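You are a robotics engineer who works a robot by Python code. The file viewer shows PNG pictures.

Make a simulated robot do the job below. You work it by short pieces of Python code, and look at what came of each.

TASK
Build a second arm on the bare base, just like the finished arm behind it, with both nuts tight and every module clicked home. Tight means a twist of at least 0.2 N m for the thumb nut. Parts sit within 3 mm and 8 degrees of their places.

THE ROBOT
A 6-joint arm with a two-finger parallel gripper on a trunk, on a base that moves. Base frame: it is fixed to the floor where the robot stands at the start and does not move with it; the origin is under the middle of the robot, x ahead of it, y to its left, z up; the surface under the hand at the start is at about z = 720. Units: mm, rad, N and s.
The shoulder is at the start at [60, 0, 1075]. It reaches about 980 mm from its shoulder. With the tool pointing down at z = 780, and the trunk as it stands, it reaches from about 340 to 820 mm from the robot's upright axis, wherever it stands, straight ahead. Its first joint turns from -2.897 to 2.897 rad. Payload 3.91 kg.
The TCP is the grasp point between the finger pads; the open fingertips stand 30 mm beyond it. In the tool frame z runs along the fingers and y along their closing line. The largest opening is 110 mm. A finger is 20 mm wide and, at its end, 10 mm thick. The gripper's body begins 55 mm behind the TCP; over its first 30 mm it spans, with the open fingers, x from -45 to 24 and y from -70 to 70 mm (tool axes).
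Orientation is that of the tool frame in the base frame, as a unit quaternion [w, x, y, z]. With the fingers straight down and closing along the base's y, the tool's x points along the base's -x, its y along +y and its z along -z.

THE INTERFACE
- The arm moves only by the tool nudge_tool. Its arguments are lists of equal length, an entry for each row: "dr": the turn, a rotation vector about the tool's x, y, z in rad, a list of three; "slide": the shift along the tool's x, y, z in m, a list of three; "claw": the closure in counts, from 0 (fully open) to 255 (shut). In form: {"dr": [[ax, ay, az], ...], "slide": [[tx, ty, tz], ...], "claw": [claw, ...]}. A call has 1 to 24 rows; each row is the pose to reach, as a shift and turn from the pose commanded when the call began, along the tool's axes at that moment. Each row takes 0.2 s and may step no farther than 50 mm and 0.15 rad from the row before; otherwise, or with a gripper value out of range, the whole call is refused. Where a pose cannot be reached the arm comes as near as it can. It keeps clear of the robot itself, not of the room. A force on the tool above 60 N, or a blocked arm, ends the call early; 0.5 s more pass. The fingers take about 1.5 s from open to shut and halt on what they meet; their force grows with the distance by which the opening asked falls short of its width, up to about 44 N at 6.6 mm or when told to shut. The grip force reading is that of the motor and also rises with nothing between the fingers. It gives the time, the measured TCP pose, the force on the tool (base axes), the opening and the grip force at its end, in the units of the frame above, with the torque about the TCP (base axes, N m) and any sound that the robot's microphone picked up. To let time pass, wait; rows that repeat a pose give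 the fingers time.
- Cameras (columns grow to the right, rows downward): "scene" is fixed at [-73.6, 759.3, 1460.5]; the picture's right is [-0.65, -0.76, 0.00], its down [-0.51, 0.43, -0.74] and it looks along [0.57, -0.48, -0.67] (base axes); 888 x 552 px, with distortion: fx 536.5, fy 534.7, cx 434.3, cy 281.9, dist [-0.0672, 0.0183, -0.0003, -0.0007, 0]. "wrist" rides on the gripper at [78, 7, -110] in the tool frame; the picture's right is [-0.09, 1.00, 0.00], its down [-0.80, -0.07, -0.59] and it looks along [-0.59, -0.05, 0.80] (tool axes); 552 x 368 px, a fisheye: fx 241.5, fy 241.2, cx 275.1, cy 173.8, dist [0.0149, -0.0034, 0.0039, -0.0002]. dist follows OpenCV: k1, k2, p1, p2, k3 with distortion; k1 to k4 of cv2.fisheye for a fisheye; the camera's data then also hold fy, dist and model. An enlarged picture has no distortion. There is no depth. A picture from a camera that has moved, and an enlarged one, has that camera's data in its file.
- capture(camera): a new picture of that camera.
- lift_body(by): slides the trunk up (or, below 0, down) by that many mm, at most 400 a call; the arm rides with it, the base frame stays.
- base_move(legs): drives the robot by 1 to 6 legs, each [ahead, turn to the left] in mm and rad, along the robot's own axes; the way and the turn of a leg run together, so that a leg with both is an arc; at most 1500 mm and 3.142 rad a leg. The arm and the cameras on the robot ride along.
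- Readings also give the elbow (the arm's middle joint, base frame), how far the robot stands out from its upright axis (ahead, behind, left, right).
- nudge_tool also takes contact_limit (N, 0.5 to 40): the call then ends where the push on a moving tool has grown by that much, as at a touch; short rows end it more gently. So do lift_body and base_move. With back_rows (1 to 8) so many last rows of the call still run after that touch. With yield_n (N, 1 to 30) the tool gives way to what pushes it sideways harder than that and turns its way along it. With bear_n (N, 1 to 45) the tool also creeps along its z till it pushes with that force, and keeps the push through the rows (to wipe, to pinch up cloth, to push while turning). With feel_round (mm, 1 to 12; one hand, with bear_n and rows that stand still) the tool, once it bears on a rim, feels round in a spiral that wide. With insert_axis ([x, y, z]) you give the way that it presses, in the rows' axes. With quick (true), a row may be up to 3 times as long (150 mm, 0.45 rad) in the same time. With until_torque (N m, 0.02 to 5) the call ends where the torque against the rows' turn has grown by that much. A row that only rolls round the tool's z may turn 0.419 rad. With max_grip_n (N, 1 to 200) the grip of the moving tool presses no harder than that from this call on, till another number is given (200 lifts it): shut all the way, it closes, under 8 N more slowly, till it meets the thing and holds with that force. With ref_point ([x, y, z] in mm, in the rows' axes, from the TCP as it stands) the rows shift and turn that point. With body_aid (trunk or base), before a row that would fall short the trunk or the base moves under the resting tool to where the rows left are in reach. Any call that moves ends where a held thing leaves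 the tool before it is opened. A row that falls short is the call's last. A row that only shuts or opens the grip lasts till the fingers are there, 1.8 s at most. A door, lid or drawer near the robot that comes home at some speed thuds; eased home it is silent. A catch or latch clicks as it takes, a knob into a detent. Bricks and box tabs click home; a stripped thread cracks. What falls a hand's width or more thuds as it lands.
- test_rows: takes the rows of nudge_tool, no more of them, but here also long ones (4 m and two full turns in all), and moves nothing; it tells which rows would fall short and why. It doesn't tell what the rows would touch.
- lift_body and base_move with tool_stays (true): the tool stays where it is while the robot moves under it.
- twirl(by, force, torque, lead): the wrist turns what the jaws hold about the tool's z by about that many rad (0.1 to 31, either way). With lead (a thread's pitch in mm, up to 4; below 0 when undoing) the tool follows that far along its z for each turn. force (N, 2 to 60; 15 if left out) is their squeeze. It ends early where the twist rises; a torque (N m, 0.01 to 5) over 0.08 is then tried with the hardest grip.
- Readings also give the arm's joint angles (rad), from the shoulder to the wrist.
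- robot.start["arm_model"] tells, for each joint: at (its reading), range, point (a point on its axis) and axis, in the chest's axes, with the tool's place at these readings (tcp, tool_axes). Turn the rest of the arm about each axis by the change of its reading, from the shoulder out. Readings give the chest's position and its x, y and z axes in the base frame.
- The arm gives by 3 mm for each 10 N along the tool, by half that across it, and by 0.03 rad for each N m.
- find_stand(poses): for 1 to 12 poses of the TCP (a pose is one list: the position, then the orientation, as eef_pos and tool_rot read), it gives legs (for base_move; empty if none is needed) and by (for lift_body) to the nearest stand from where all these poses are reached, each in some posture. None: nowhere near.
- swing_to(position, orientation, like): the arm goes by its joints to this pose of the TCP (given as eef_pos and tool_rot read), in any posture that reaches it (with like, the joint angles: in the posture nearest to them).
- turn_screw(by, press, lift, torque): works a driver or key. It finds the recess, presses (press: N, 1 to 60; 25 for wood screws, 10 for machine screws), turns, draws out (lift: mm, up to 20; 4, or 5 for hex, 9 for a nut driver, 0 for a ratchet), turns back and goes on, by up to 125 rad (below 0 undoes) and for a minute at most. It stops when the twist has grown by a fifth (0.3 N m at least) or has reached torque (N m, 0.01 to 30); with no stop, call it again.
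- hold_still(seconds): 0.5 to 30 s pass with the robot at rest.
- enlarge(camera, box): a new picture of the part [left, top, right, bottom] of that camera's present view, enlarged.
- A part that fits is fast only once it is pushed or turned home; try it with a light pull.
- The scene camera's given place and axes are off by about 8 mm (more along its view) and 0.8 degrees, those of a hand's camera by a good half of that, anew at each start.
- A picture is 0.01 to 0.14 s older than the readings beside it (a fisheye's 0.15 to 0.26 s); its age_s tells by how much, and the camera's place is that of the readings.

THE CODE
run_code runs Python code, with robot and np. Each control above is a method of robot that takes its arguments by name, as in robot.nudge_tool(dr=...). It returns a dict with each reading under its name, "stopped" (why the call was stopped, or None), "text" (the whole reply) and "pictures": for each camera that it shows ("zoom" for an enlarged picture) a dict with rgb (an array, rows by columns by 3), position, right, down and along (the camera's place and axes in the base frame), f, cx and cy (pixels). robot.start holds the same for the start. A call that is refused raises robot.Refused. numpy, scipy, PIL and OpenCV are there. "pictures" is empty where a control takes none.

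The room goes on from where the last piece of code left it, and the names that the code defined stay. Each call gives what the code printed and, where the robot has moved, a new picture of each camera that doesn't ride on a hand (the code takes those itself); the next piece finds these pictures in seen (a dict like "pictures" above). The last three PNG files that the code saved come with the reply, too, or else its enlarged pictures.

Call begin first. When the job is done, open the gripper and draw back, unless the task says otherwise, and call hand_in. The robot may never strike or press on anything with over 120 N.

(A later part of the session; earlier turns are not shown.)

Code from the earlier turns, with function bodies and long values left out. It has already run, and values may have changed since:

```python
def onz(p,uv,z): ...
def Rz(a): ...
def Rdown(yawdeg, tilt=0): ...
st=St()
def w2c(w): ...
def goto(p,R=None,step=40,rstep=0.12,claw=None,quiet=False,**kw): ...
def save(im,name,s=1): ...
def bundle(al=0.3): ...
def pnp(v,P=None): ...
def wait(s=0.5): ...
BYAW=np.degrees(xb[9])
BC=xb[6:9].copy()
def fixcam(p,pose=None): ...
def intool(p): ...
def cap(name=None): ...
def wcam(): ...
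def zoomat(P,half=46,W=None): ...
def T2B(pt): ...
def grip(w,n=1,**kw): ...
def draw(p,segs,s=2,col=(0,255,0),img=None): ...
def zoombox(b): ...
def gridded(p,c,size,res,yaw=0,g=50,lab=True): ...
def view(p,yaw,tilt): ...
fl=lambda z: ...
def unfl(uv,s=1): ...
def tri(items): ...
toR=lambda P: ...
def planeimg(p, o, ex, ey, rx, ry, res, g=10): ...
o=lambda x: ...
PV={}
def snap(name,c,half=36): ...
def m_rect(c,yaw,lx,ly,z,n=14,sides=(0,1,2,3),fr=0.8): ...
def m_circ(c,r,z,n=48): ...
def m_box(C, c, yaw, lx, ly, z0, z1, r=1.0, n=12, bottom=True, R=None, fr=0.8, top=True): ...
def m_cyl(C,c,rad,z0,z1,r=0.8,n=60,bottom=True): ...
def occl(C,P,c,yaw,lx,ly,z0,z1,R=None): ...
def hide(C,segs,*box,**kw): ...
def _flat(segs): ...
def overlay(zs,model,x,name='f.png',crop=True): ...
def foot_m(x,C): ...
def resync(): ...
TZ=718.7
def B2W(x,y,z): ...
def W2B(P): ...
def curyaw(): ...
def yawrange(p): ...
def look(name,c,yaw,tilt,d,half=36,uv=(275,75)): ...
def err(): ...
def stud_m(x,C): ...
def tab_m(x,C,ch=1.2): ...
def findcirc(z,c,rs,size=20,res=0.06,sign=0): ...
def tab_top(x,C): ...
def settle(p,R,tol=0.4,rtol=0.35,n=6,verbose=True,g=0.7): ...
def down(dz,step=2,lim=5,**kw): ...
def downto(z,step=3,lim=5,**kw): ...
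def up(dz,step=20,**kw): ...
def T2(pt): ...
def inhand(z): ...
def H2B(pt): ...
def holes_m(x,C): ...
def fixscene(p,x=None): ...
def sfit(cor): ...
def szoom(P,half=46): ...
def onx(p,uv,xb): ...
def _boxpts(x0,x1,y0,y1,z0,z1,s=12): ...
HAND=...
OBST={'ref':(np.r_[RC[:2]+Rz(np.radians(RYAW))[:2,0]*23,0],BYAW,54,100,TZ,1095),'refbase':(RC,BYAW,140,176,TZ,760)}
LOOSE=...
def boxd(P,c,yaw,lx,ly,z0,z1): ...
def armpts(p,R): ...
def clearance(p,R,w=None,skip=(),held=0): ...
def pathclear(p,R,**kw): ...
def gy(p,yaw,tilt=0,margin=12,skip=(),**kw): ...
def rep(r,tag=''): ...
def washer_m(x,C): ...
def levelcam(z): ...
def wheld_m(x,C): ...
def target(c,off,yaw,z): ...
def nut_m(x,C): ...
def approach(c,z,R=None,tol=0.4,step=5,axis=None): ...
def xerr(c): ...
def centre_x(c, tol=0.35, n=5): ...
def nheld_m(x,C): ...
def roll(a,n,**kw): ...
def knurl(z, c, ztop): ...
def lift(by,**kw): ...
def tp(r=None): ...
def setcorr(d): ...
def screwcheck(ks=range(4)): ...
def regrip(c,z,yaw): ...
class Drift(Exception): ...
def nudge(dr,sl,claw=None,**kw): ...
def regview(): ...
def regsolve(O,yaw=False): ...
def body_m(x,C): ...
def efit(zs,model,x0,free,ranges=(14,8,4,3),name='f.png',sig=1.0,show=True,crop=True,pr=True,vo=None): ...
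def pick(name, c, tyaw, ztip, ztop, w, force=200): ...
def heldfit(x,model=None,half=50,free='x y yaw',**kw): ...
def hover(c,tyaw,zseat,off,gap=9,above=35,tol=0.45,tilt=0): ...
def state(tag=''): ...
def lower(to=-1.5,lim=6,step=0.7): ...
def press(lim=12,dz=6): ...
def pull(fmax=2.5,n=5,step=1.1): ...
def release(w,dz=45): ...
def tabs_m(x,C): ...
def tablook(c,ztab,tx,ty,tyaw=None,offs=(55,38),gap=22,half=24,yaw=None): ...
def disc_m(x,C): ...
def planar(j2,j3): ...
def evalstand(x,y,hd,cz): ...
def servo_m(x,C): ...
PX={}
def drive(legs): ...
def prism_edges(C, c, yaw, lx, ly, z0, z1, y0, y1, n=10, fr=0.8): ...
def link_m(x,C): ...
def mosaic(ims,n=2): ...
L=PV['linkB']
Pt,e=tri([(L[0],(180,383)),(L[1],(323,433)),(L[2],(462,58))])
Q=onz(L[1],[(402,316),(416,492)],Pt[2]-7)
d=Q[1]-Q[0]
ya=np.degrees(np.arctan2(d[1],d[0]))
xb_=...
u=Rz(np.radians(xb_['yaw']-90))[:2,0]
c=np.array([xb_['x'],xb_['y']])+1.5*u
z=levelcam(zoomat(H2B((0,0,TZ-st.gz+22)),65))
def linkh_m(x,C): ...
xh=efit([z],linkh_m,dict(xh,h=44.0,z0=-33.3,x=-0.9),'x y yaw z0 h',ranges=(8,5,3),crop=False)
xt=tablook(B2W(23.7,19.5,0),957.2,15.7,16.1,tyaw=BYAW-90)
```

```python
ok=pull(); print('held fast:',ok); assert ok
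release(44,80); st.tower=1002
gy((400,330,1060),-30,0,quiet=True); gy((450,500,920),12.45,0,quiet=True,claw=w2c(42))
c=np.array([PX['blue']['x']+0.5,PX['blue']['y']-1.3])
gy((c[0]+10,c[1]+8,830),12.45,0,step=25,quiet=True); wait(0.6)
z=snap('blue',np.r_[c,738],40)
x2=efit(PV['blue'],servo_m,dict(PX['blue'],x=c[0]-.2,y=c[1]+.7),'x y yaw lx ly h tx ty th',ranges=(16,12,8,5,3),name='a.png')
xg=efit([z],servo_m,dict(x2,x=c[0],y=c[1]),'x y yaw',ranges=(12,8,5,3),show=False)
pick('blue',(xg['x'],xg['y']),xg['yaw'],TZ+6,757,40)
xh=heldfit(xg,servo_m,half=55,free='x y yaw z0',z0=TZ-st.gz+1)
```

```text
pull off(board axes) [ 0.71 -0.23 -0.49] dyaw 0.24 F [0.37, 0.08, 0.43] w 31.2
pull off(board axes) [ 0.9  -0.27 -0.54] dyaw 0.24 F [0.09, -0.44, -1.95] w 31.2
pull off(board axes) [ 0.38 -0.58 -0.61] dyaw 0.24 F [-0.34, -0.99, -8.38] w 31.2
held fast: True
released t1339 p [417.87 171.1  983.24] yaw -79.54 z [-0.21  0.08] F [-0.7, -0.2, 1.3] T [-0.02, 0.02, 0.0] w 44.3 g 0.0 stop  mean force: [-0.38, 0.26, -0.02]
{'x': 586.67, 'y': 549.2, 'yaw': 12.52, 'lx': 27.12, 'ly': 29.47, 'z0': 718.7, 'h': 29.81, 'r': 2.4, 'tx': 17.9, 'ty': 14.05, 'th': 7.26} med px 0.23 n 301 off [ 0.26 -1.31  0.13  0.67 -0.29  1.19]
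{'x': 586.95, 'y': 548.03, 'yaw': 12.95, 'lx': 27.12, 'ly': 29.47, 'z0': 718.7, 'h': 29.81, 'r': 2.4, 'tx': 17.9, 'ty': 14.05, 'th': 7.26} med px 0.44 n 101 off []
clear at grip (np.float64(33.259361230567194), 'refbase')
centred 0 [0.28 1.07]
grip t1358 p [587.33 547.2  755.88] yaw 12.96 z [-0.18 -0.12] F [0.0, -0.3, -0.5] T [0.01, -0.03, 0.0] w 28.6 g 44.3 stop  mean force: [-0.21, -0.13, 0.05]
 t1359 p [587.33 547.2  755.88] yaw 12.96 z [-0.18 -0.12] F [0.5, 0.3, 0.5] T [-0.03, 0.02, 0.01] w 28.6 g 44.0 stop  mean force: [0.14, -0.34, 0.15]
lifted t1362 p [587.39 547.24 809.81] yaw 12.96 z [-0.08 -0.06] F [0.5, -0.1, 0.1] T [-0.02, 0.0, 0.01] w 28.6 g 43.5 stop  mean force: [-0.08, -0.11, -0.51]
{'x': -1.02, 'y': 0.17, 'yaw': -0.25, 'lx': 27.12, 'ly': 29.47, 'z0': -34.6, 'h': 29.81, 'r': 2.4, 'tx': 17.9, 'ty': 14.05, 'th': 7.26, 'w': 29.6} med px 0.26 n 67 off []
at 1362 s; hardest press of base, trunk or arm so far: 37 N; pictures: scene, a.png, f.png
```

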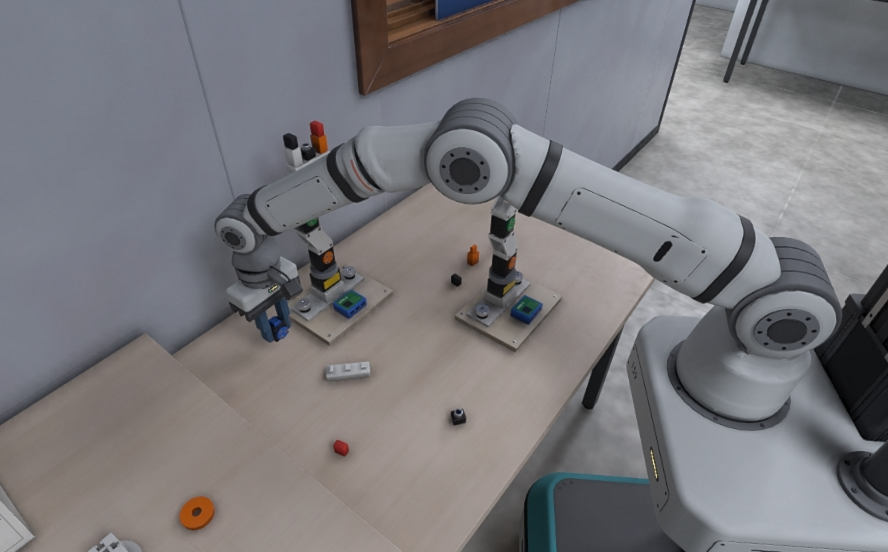

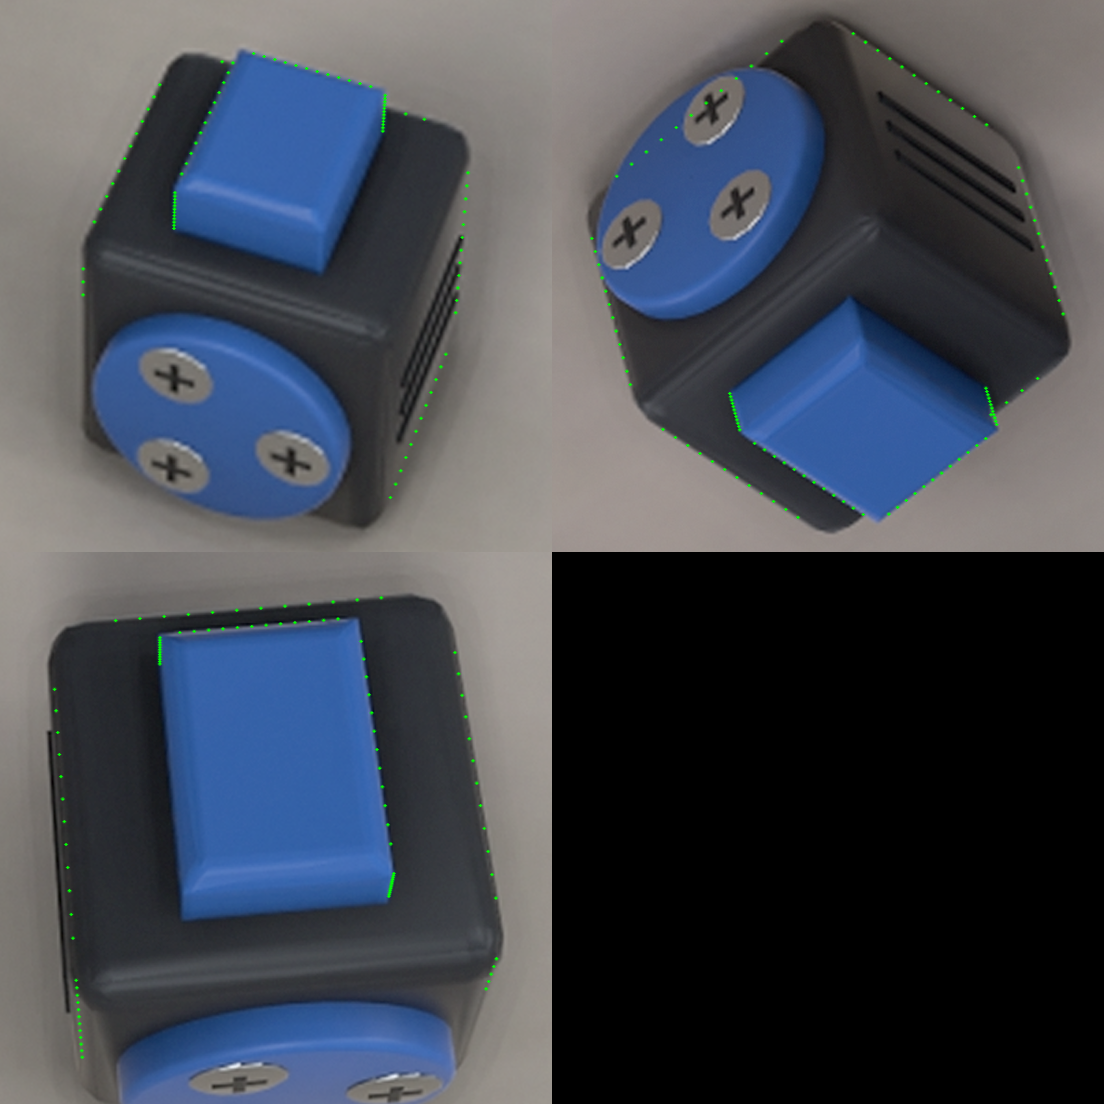

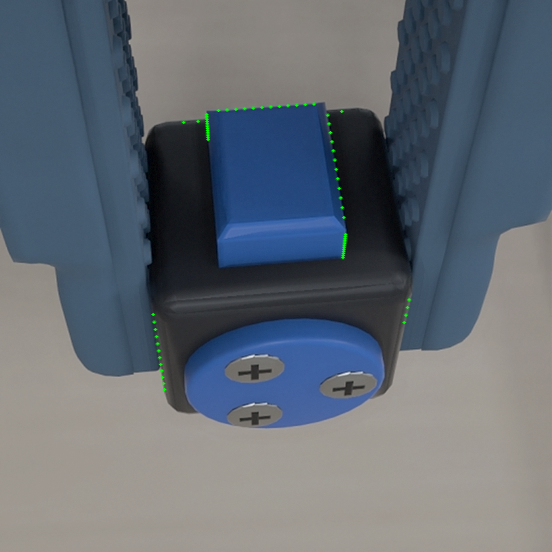

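```python
def servoh_m(x,C):
    c=(x['x'],x['y']); z1=x['z0']+x['h']
    return servo_m(x,C)+m_rect(c,x['yaw'],x['tx'],x['ty'],z1,sides=(2,))+m_rect(c,x['yaw'],x['tx'],x['ty'],z1+x['th']-1.2,sides=(1,2,3))
for z0,x0 in((-36.2,0),(-34.6,-1)):
    x2=efit([st.hz],servoh_m,dict(xh,z0=z0,x=x0),'x y yaw z0',ranges=(6,4,3),crop=True)
x3=efit([st.hz],servoh_m,dict(xh,z0=-36.2,x=0),'x y yaw',ranges=(6,4,3),crop=True,name='a.png')
```

```text
{'x': -0.64, 'y': 0.16, 'yaw': -0.07, 'lx': 27.12, 'ly': 29.47, 'z0': -34.66, 'h': 29.81, 'r': 2.4, 'tx': 17.9, 'ty': 14.05, 'th': 7.26, 'w': 29.6} med px 0.26 n 123 off []
{'x': -0.65, 'y': 0.16, 'yaw': -0.07, 'lx': 27.12, 'ly': 29.47, 'z0': -34.65, 'h': 29.81, 'r': 2.4, 'tx': 17.9, 'ty': 14.05, 'th': 7.26, 'w': 29.6} med px 0.26 n 123 off []
{'x': 0.33, 'y': -0.04, 'yaw': 0.67, 'lx': 27.12, 'ly': 29.47, 'z0': -36.2, 'h': 29.81, 'r': 2.4, 'tx': 17.9, 'ty': 14.05, 'th': 7.26, 'w': 29.6} med px 0.45 n 123 off []
at 1362 s; hardest press of base, trunk or arm so far: 37 N; pictures: f.png, a.png
```

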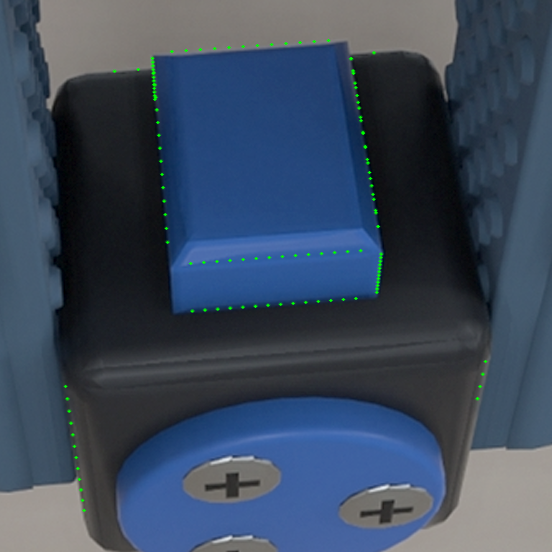

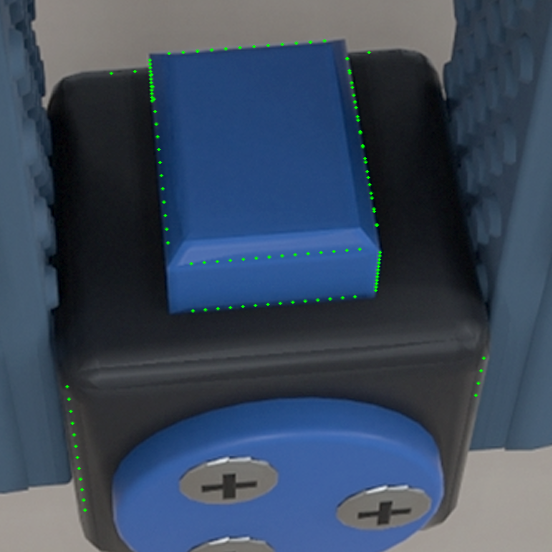

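```python
st.held=35.5
gy((520,530,880),12,0,step=25,quiet=True,margin=8)
gy((420,420,1000),12,0,quiet=True); gy((420,300,1070),BYAW,0,quiet=True)
xt=tablook(B2W(23.7,-6.8,0),1000.6,16.8,14.9,offs=(50,35))
hover((xt['x']-0.2,xt['y']),10.3,993.5,(-0.2,0.1),gap=10,above=15)
lower()
save(szoom(B2W(23,0,1000),40)['rgb'],'a.png')
```

```text
{'x': 422.01, 'y': 145.52, 'yaw': 11.15, 'tx': 16.8, 'ty': 14.9, 'z': 1000.6} med px 0.44 n 95 off [ 0.54  0.11 -0.54 -0.1 ]
tab in board [  23.44   -7.51 1000.6 ]
settled 1 [-0.24 -0.25  0.04] [-0.    0.02  0.26]
goto t1380 p [ 422.22  145.71 1029.63] yaw 10.15 z [-0.03  0.  ] F [-0.6, 1.1, 0.5] T [-0.01, -0.01, 0.0] w 28.6 g 43.9 stop stopped in row 20: the force on the tool changed by as much as was asked; the commanded po heard: snap
lower off(board axes) [0.24 0.21 0.61] dyaw -0.15 F [0.48, 0.26, 1.36] w 28.6
at 1381 s; hardest press of base, trunk or arm so far: 37 N; pictures: scene, t.png, a.png
```

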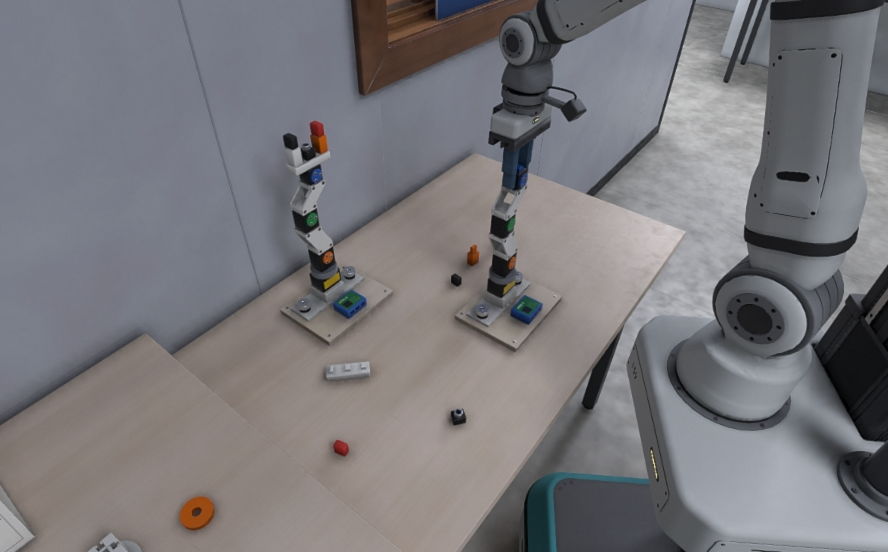

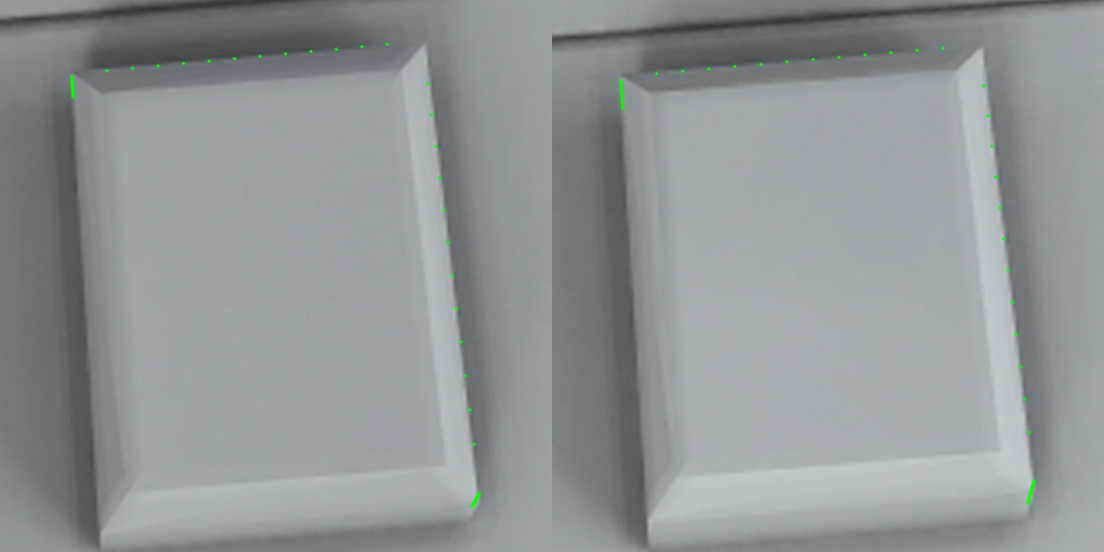

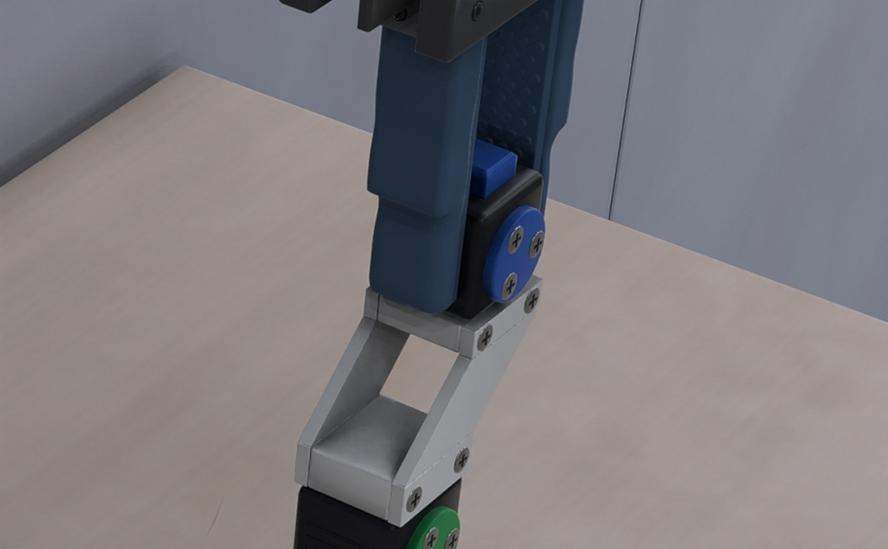

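```python
ok=pull(); print('held fast:',ok); assert ok
release(40,70); st.tower=1032
gy((400,330,1090),30,0,quiet=True); gy((420,450,900),57,0,quiet=True)
look('palm',(472,481,735),147,5,230,55)
look('palm',(472,481,735),57,10,210,62)
save(mosaic([fl(z) for z in PV['palm'][-2:]]),'a.png')
for th in(1032,1046,1092):
    st.tower=th
    for k,c,ys in(('blacktip',(520,177,752),(0,90,-90,165)),('orangef',(546,102,756),(10,100,-80)),('whitef',(547,9,756),(10,100,-80))):
        print(th,k,[(y,)+tuple(np.round(a,0) if not isinstance(a,str) else a for a in clearance(np.array(c,float),Rdown(y),w=30,skip=[k,'table'])) for y in ys])
st.tower=1032
```

```text
pull off(board axes) [0.46 0.27 0.53] dyaw -0.15 F [0.2, 0.55, -2.2] w 28.6
pull off(board axes) [ 0.87 -0.15  1.09] dyaw -0.19 F [-0.06, 0.23, -5.05] w 28.6
held fast: True
released t1384 p [ 422.6  145.7 1029.8] yaw 10.04 z [-0.09  0.  ] F [0.4, 0.2, -0.5] T [-0.04, -0.04, 0.0] w 40.1 g 0.1 stop  mean force: [-0.24, 0.29, 0.04]
1032 blacktip [(0, np.float64(-30.0), 'tower'), (90, np.float64(-30.0), 'tower'), (-90, np.float64(-30.0), 'tower'), (165, np.float64(-30.0), 'tower')]
1032 orangef [(10, np.float64(-25.0), 'tower'), (100, np.float64(-25.0), 'tower'), (-80, np.float64(-25.0), 'tower')]
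1032 whitef [(10, np.float64(30.0), 'tower'), (100, np.float64(30.0), 'tower'), (-80, np.float64(30.0), 'tower')]
1046 blacktip [(0, np.float64(-39.0), 'tower'), (90, np.float64(-39.0), 'tower'), (-90, np.float64(-39.0), 'tower'), (165, np.float64(-39.0), 'tower')]
1046 orangef [(10, np.float64(-32.0), 'tower'), (100, np.float64(-32.0), 'tower'), (-80, np.float64(-32.0), 'tower')]
1046 whitef [(10, np.float64(25.0), 'tower'), (100, np.float64(25.0), 'tower'), (-80, np.float64(25.0), 'tower')]
1092 blacktip [(0, np.float64(-58.0), 'tower'), (90, np.float64(-58.0), 'tower'), (-90, np.float64(-58.0), 'tower'), (165, np.float64(-58.0), 'tower')]
1092 orangef [(10, np.float64(-53.0), 'tower'), (100, np.float64(-53.0), 'tower'), (-80, np.float64(-53.0), 'tower')]
1092 whitef [(10, np.float64(7.0), 'tower'), (100, np.float64(7.0), 'tower'), (-80, np.float64(7.0), 'tower')]
at 1400 s; hardest press of base, trunk or arm so far: 37 N; pictures: scene, a.png
```

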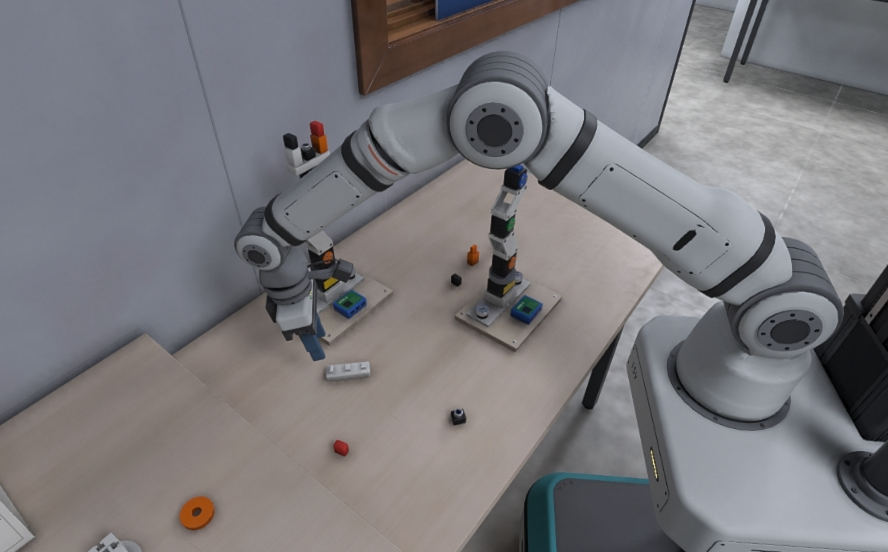

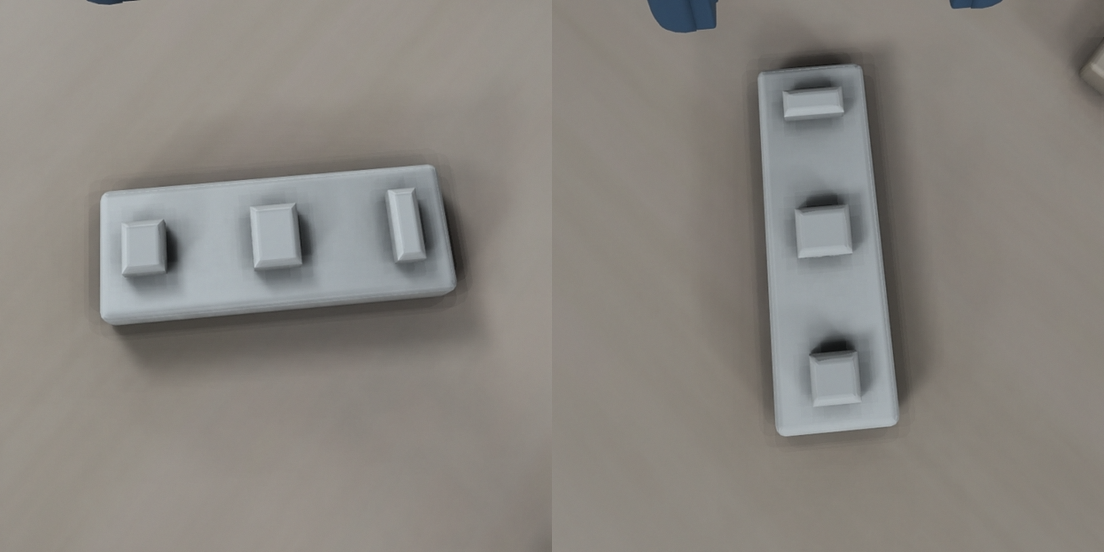

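```python
def clearance(p,R,w=None,skip=(),held=0,allv=False):
    w=st.last['width'] if w is None else w
    F=np.vstack([_boxpts(-10,10,w/2,w/2+10,0,30,5),_boxpts(-10,10,-w/2-10,-w/2,0,30,5),_boxpts(-11,11,w/2,w/2+15,-55,2,6),_boxpts(-11,11,-w/2-15,-w/2,-55,2,6)])
    if held: F=np.vstack([F,_boxpts(-st.hx,st.hx,-w/2,w/2,0,held,8)])
    Hh=HAND@R.T+p; F=F@R.T+p; A,ar=armpts(p,R)
    P=np.vstack([Hh,A,F]); rad=np.r_[np.zeros(len(Hh)),ar,np.zeros(len(F))]
    bx=(P-[BC[0],BC[1],0])@Rz(np.radians(BYAW))[:,0]
    out={'wall':(435-bx-rad).min(),'frame':(np.hypot(np.maximum(412-bx,0),np.maximum(1025-P[:,2],0))-rad).min(),'table':(P[:,2]-rad-TZ).min()}
    for k,b in OBST.items(): out[k]=(boxd(P,*b)-rad).min()
    T=[(B2W(23.5,0,0),BYAW,54,54,TZ,812),(B2W(22,7.5,0),BYAW,38,63,800,min(st.tower,1032))]
    if st.tower>1033: T.append((B2W(23.5,-7,0),BYAW,28,78,1020,st.tower))
    out['tower']=min((boxd(P,*b)-rad).min() for b in T)
    out['board']=(boxd(P,BC,BYAW,140,176,TZ,756)-rad).min()
    for k,(x,y,r,z) in LOOSE.items(): out[k]=(np.hypot(np.maximum(np.hypot(P[:,0]-x,P[:,1]-y)-r,0),np.maximum(P[:,2]-z,0))-rad).min()
    for k in skip: out.pop(k,None)
    if allv: return {k:round(float(v)) for k,v in sorted(out.items(),key=lambda a:a[1])[:4]}
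    k=min(out,key=out.get); return out[k],k
st.hx=25
for k,c in(('orangef',(546,102,740)),('whitef',(547,9,740)),('blacktip',(520,177,730))): PV[k].append(szoom(c,14))
def ini(k,uv,edge,zt,s=1):
    z=PV[k][0]; P=onz(z,unfl(uv),zt)[0]; Q=onz(z,unfl(edge),zt); d=Q[1]-Q[0]; return P,np.degrees(np.arctan2(d[1],d[0]))
P,a=ini('blacktip',(288,750-552),[(225,820-552),(272,680-552)],738.7); print(P,a)
PX['blacktip']=efit(PV['blacktip'][:2],body_m,dict(x=P[0],y=P[1],yaw=a,lx=21,ly=14,z0=TZ,h=20,r=2.4),'x y yaw lx ly h',ranges=(16,10,6,4,3),name='a.png')
P,a=ini('orangef',(273,103),[(213,84),(334,87)],762); print(P,a)
PX['orangef']=efit(PV['orangef'][:2],body_m,dict(x=P[0],y=P[1],yaw=a+180,lx=23,ly=16,z0=TZ,h=30,r=1.5,tx=15,ty=7,th=14),'x y yaw lx ly h tx ty th',ranges=(24,16,10,6,4,3),name='b.png')
P,a=ini('whitef',(825-552,105),[(820-552,150),(785-552,60)],762); print(P,a)
PX['whitef']=efit(PV['whitef'][:2],body_m,dict(x=P[0],y=P[1],yaw=a,lx=23,ly=16,z0=TZ,h=30,r=1.5,tx=15,ty=7,th=14),'x y yaw lx ly h tx ty th',ranges=(24,16,10,6,4,3),name='c.png')
```

```text
[523.1  176.86 738.7 ] 3.523749371916392
{'x': 523.18, 'y': 176.48, 'yaw': 2.23, 'lx': 20.61, 'ly': 13.58, 'z0': 718.7, 'h': 20.72, 'r': 2.4} med px 0.25 n 144 off [-0.06 -0.2   0.36  1.18]
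[552.85 102.2  762.  ] -86.8385295027388
{'x': 549.54, 'y': 101.88, 'yaw': 92.97, 'lx': 21.93, 'ly': 16.35, 'z0': 718.7, 'h': 30.66, 'r': 1.5, 'tx': 13.93, 'ty': 6.53, 'th': 16.93} med px 0.28 n 218 off [-0.11 -0.05  0.63  0.3 ]
[553.53   9.91 762.  ] 6.329520392106013
{'x': 551.12, 'y': 11.58, 'yaw': 3.25, 'lx': 22.34, 'ly': 17.06, 'z0': 718.7, 'h': 29.92, 'r': 1.5, 'tx': 14.11, 'ty': 7.11, 'th': 17.04} med px 0.06 n 132 off [ 0.14  0.66 -0.8  -3.81]
at 1400 s; hardest press of base, trunk or arm so far: 37 N; pictures: a.png, b.png, c.png
```

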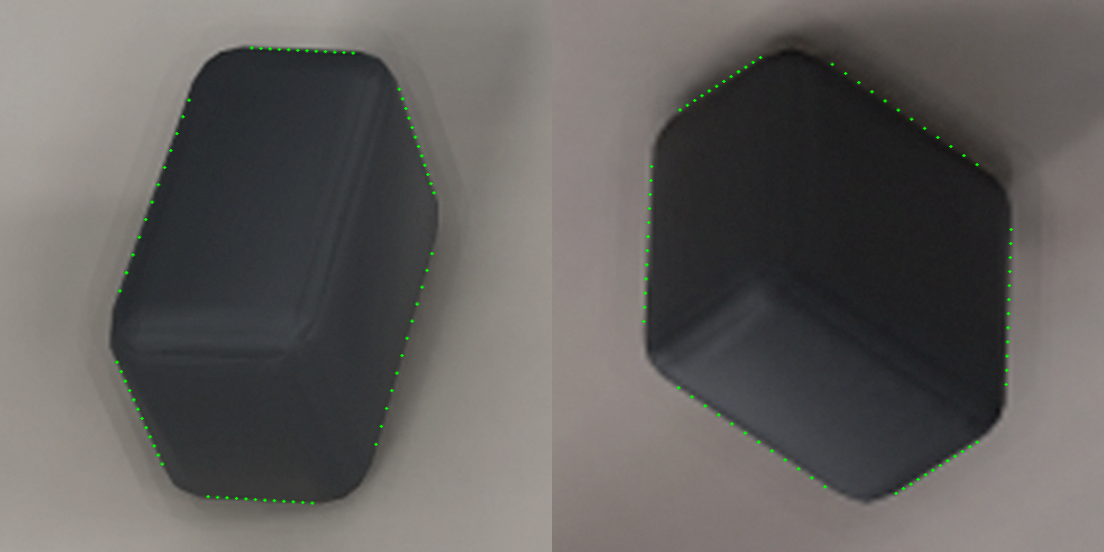

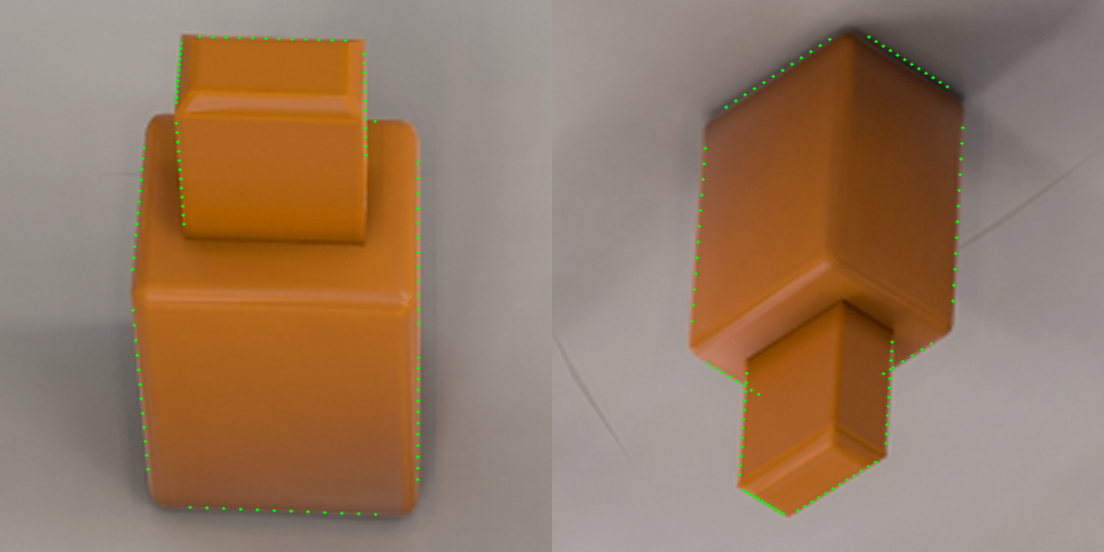

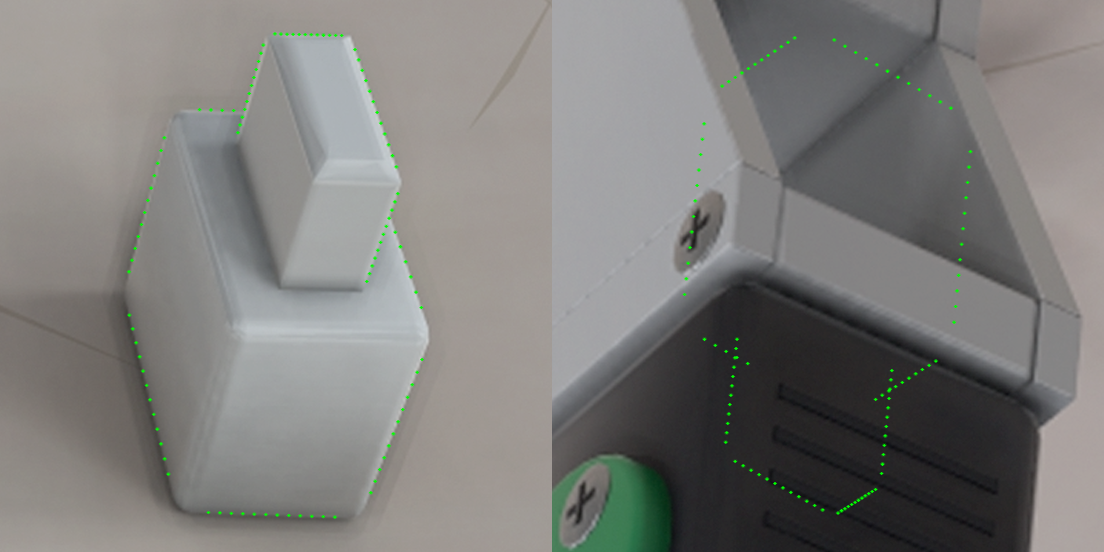

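```python
for k in('blacktip','orangef','whitef'): LOOSE[k]=(PX[k]['x'],PX[k]['y'],LOOSE[k][2],LOOSE[k][3]+2)
def tiltpose(c,yaw,tilt,zpad,dpad=22):
    # the pad point dpad beyond the TCP comes on c at the height zpad
    R=Rdown(yaw,tilt); return np.r_[c[0],c[1],zpad]-dpad*R[:,2],R
for t in(20,25,30,35):
    p,R=tiltpose((523.2,176.6),92.2,t,TZ+14); print('tip',t,p,clearance(p,R,w=32,skip=['blacktip'],allv=True),clearance(p+[0,0,50],R,w=32,skip=['blacktip'],allv=True))
for t in(15,20,25,30):
    p,R=tiltpose((549.5,101.9),-87,t,TZ+18); print('orange',t,p,clearance(p,R,w=28,skip=['orangef'],allv=True),clearance(p+[0,0,60],R,w=28,skip=['orangef','whitef'],allv=True))
for y in(3.25,93.25,-86.75): print('white',y,clearance(np.array([551,11,TZ+35]),Rdown(y),w=32,skip=['whitef','table'],allv=True))
print(st.last['joint angles'])
```

```text
tip 20 [522.91 184.12 753.37] {'tower': 0, 'table': 3, 'board': 28, 'orangef': 50} {'tower': 16, 'board': 37, 'orangef': 51, 'table': 53}
tip 25 [522.84 185.89 752.64] {'table': 3, 'tower': 10, 'board': 28, 'orangef': 49} {'tower': 26, 'board': 37, 'orangef': 51, 'table': 53}
tip 30 [522.78 187.59 751.75] {'table': 2, 'tower': 21, 'board': 28, 'orangef': 49} {'tower': 31, 'board': 37, 'orangef': 51, 'table': 52}
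tip 35 [522.72 189.21 750.72] {'table': 2, 'tower': 24, 'board': 27, 'orangef': 49} {'tower': 32, 'board': 36, 'orangef': 51, 'table': 52}
orange 15 [549.8   96.21 757.95] {'table': 8, 'tower': 27, 'board': 39, 'whitef': 43} {'tower': 49, 'board': 55, 'table': 68, 'blacktip': 71}
orange 20 [549.89  94.39 757.37] {'table': 7, 'whitef': 36, 'tower': 39, 'board': 39} {'board': 55, 'tower': 59, 'table': 67, 'blacktip': 71}
orange 25 [549.99  92.62 756.64] {'table': 7, 'whitef': 29, 'board': 39, 'tower': 49} {'board': 54, 'tower': 64, 'table': 67, 'blacktip': 71}
orange 30 [550.08  90.92 755.75] {'table': 6, 'whitef': 22, 'board': 39, 'blacktip': 50} {'board': 54, 'table': 66, 'tower': 69, 'blacktip': 72}
white 3.25 {'orangef': 45, 'tower': 50, 'board': 65, 'blacktip': 115}
white 93.25 {'tower': 50, 'orangef': 60, 'board': 66, 'blacktip': 132}
white -86.75 {'tower': 50, 'orangef': 66, 'board': 66, 'blacktip': 121}
[0.105, 0.965, 0.0, 1.319, -0.07, 1.019, -0.311]
at 1400 s; hardest press of base, trunk or arm so far: 37 N; pictures: none, as the robot has not moved
```

```python
gy((470,400,900),92.2,0,quiet=True,claw=w2c(32))
gy((500,300,850),92.2,30,quiet=True)
p,R=tiltpose((523.2,176.6),92.2,30,TZ+14)
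gy(p+[0,30,65],92.2,30,step=20,quiet=True); gy(p+[0,0,45],92.2,30,step=8); wait(0.6); print(st.last['joint angles'])
z=snap('blacktip',(523,177,730),28)
xk=efit([z],body_m,PX['blacktip'],'x y yaw',ranges=(20,12,8,5,3))
save(szoom((480,180,950),110)['rgb'],'a.png')
```

```text
goto t1407 p [522.7  187.43 796.41] yaw 92.31 z [  1.27 -28.44] F [0.2, -0.3, 0.2] T [0.01, 0.0, -0.05] w 32.1 g 0.1 stop  
[0.496, 0.85, 0.0, 1.78, -0.756, 0.789, -0.737]
{'x': 522.34, 'y': 175.21, 'yaw': 2.83, 'lx': 20.61, 'ly': 13.58, 'z0': 718.7, 'h': 20.72, 'r': 2.4} med px 0.82 n 48 off []
at 1408 s; hardest press of base, trunk or arm so far: 37 N; pictures: scene, f.png, a.png
```

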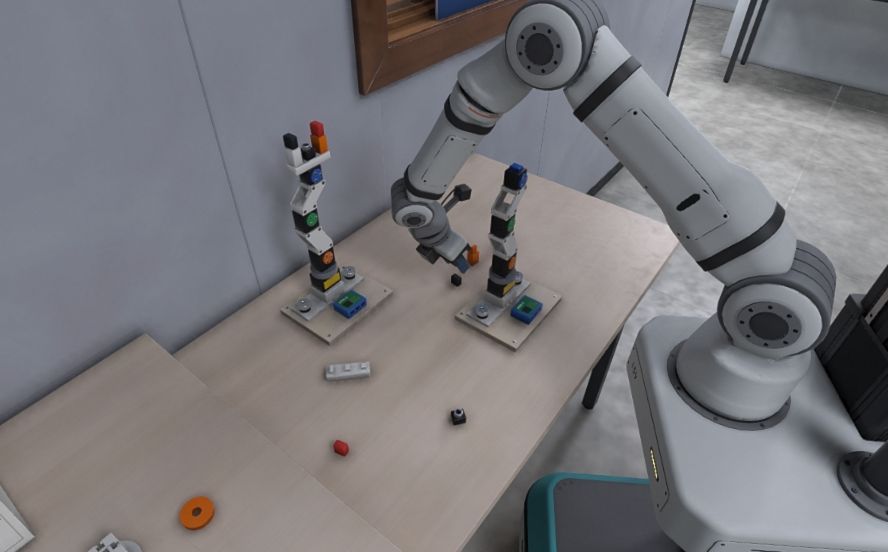

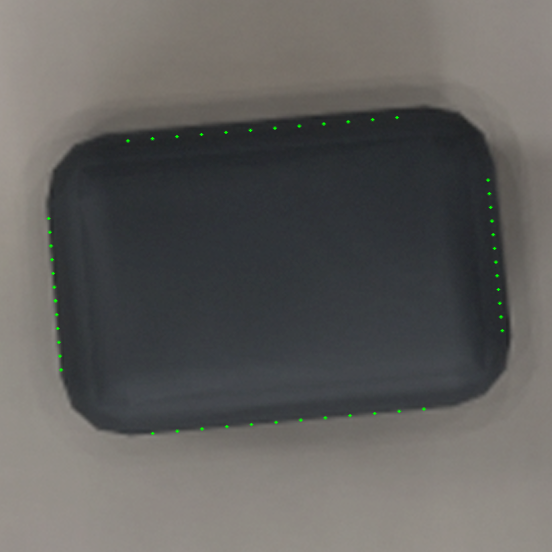

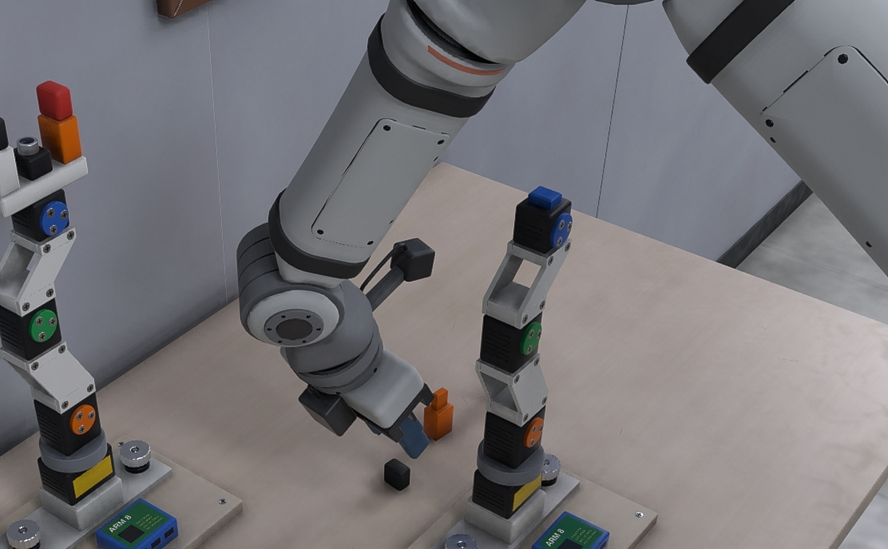

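```python
def tiltpick(name,c,yaw,tilt,zpad,force=25):
    LOOSE.pop(name,None)
    p,R=tiltpose(c,yaw,tilt,zpad); assert clearance(p,R,skip=['table'])[0]>10
    e=tp()[0]-st.p; goto([p[0]-e[0]*.5,p[1]-e[1]*.5,st.p[2]-3],R,step=5,quiet=True)
    r=downto(p[2],step=2.5,lim=4,quiet=True); assert not r['stopped']; wait(0.5); print('err',tp()[0]-p)
    rep(grip(0,max_grip_n=force),'grip'); rep(wait(0.5)); st.gz=tp()[0][2]; st.held=30
    up(4,step=2,quiet=True); up(45,step=8,quiet=True); rep(wait(0.5),'lifted')
def setdown(w):
    goto([st.p[0],st.p[1],st.gz+8],step=12,quiet=True); wait(0.5)
    r=downto(st.gz-4,step=0.7,lim=3); rep(wait(0.5),'down'); assert abs(tp()[0][2]-st.gz)<3
    P,R=tp(); grip(w); wait(0.5); st.held=0; up(6,step=2,quiet=True); up(60,step=12,quiet=True); return P+22*R[:,2]
tiltpick('blacktip',(522.5,175.4),92.6,30,TZ+14.5); st.hx=12
gy((505,290,840),92.6,30,step=20,quiet=True)
gy((430,370,820),92.6,30,quiet=True)
P=setdown(32); print(P); LOOSE['blacktip']=(P[0],P[1],13,742)
```

```text
err [ 0.12 -0.03  0.58]
grip t1414 p [522.23 186.29 752.87] yaw 92.85 z [  1.51 -28.51] F [-0.2, -0.1, -0.5] T [0.0, 0.02, 0.0] w 20.4 g 21.1 stop  mean force: [0.18, -0.01, 0.24]
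 t1414 p [522.09 186.22 752.88] yaw 92.78 z [  1.44 -28.53] F [0.9, 0.7, -0.2] T [0.0, -0.03, -0.01] w 20.4 g 26.3 stop  mean force: [-0.12, 0.08, 0.28]
lifted t1418 p [521.44 186.04 801.18] yaw 92.76 z [  1.4  -28.55] F [0.1, 0.1, 0.0] T [0.01, 0.03, 0.02] w 20.5 g 26.0 stop  mean force: [-0.07, -0.27, 0.16]
goto t1428 p [429.52 369.05 751.81] yaw 92.71 z [  1.36 -28.65] F [0.0, -1.5, 0.7] T [-0.04, -0.03, -0.01] w 20.5 g 26.5 stop stopped in row 17: the force on the tool changed by as much as was asked; the commanded po 
down t1428 p [429.5  369.04 751.79] yaw 92.71 z [  1.35 -28.65] F [-0.1, -1.0, 2.1] T [-0.05, 0.0, 0.02] w 20.5 g 25.9 stop  mean force: [-0.17, -1.13, 1.07]
[430.03 358.04 732.74]
at 1433 s; hardest press of base, trunk or arm so far: 37 N; pictures: scene
```

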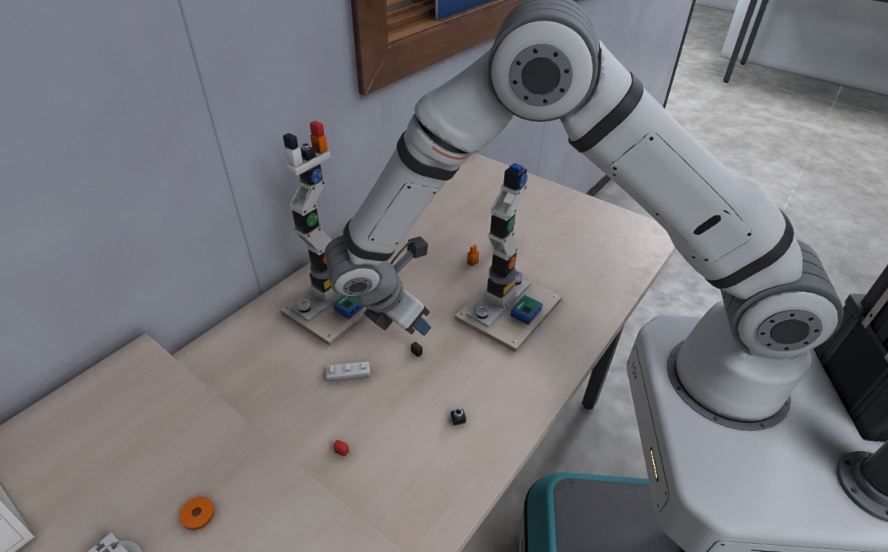

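```python
gy((440,380,950),60,0,quiet=True); gy((450,330,1110),3,0,quiet=True); gy((540,0,1110),3,0,quiet=True,claw=w2c(28))
gy((560,10,850),3.25,0,quiet=True); wait(0.6)
z=snap('whitef',(551,11,745),32)
x2=efit([PV['whitef'][0],z],body_m,dict(PX['whitef'],y=10.5),'x y yaw lx ly h tx ty th',ranges=(20,12,8,5,3),name='a.png'); PX['whitef']=x2
xg=efit([z],body_m,x2,'x y yaw',ranges=(12,8,5,3),show=False)
pick('whitef',(xg['x'],xg['y']),xg['yaw'],TZ+5,766,28,force=30); st.hx=12
xh=heldfit(xg,half=50,free='x y yaw z0',z0=TZ-st.gz+0.5)
```

```text
{'x': 550.71, 'y': 11.0, 'yaw': 3.14, 'lx': 22.26, 'ly': 17.11, 'z0': 718.7, 'h': 29.93, 'r': 1.5, 'tx': 14.15, 'ty': 7.11, 'th': 17.01} med px 0.02 n 217 off [-0.25  0.08  0.25 -0.08]
{'x': 550.46, 'y': 11.08, 'yaw': 3.13, 'lx': 22.26, 'ly': 17.11, 'z0': 718.7, 'h': 29.93, 'r': 1.5, 'tx': 14.15, 'ty': 7.11, 'th': 17.01} med px 0.01 n 111 off []
clear at grip (np.float64(45.02414937916965), 'orangef')
centred 1 [-0.13 -0.27]
grip t1454 p [551.22  11.2  754.45] yaw 3.09 z [0.11 0.13] F [-0.1, 0.0, -0.8] T [-0.02, 0.02, -0.01] w 16.5 g 26.1 stop  mean force: [0.12, -0.09, 0.18]
 t1454 p [551.23  11.19 754.48] yaw 3.09 z [0.12 0.13] F [-0.3, -0.6, 0.3] T [-0.02, -0.02, 0.02] w 16.5 g 26.5 stop  mean force: [-0.05, -0.06, -0.35]
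lifted t1458 p [551.3   11.24 806.96] yaw 2.99 z [0.12 0.15] F [-0.3, 0.8, 0.5] T [-0.02, -0.01, -0.04] w 16.5 g 26.3 stop  mean force: [0.18, 0.12, -0.09]
{'x': -0.88, 'y': 0.09, 'yaw': -0.21, 'lx': 22.26, 'ly': 17.11, 'z0': -34.57, 'h': 29.93, 'r': 1.5, 'tx': 14.15, 'ty': 7.11, 'th': 17.01, 'w': 17.5} med px 0.24 n 74 off []
at 1458 s; hardest press of base, trunk or arm so far: 37 N; pictures: scene, a.png, f.png
```

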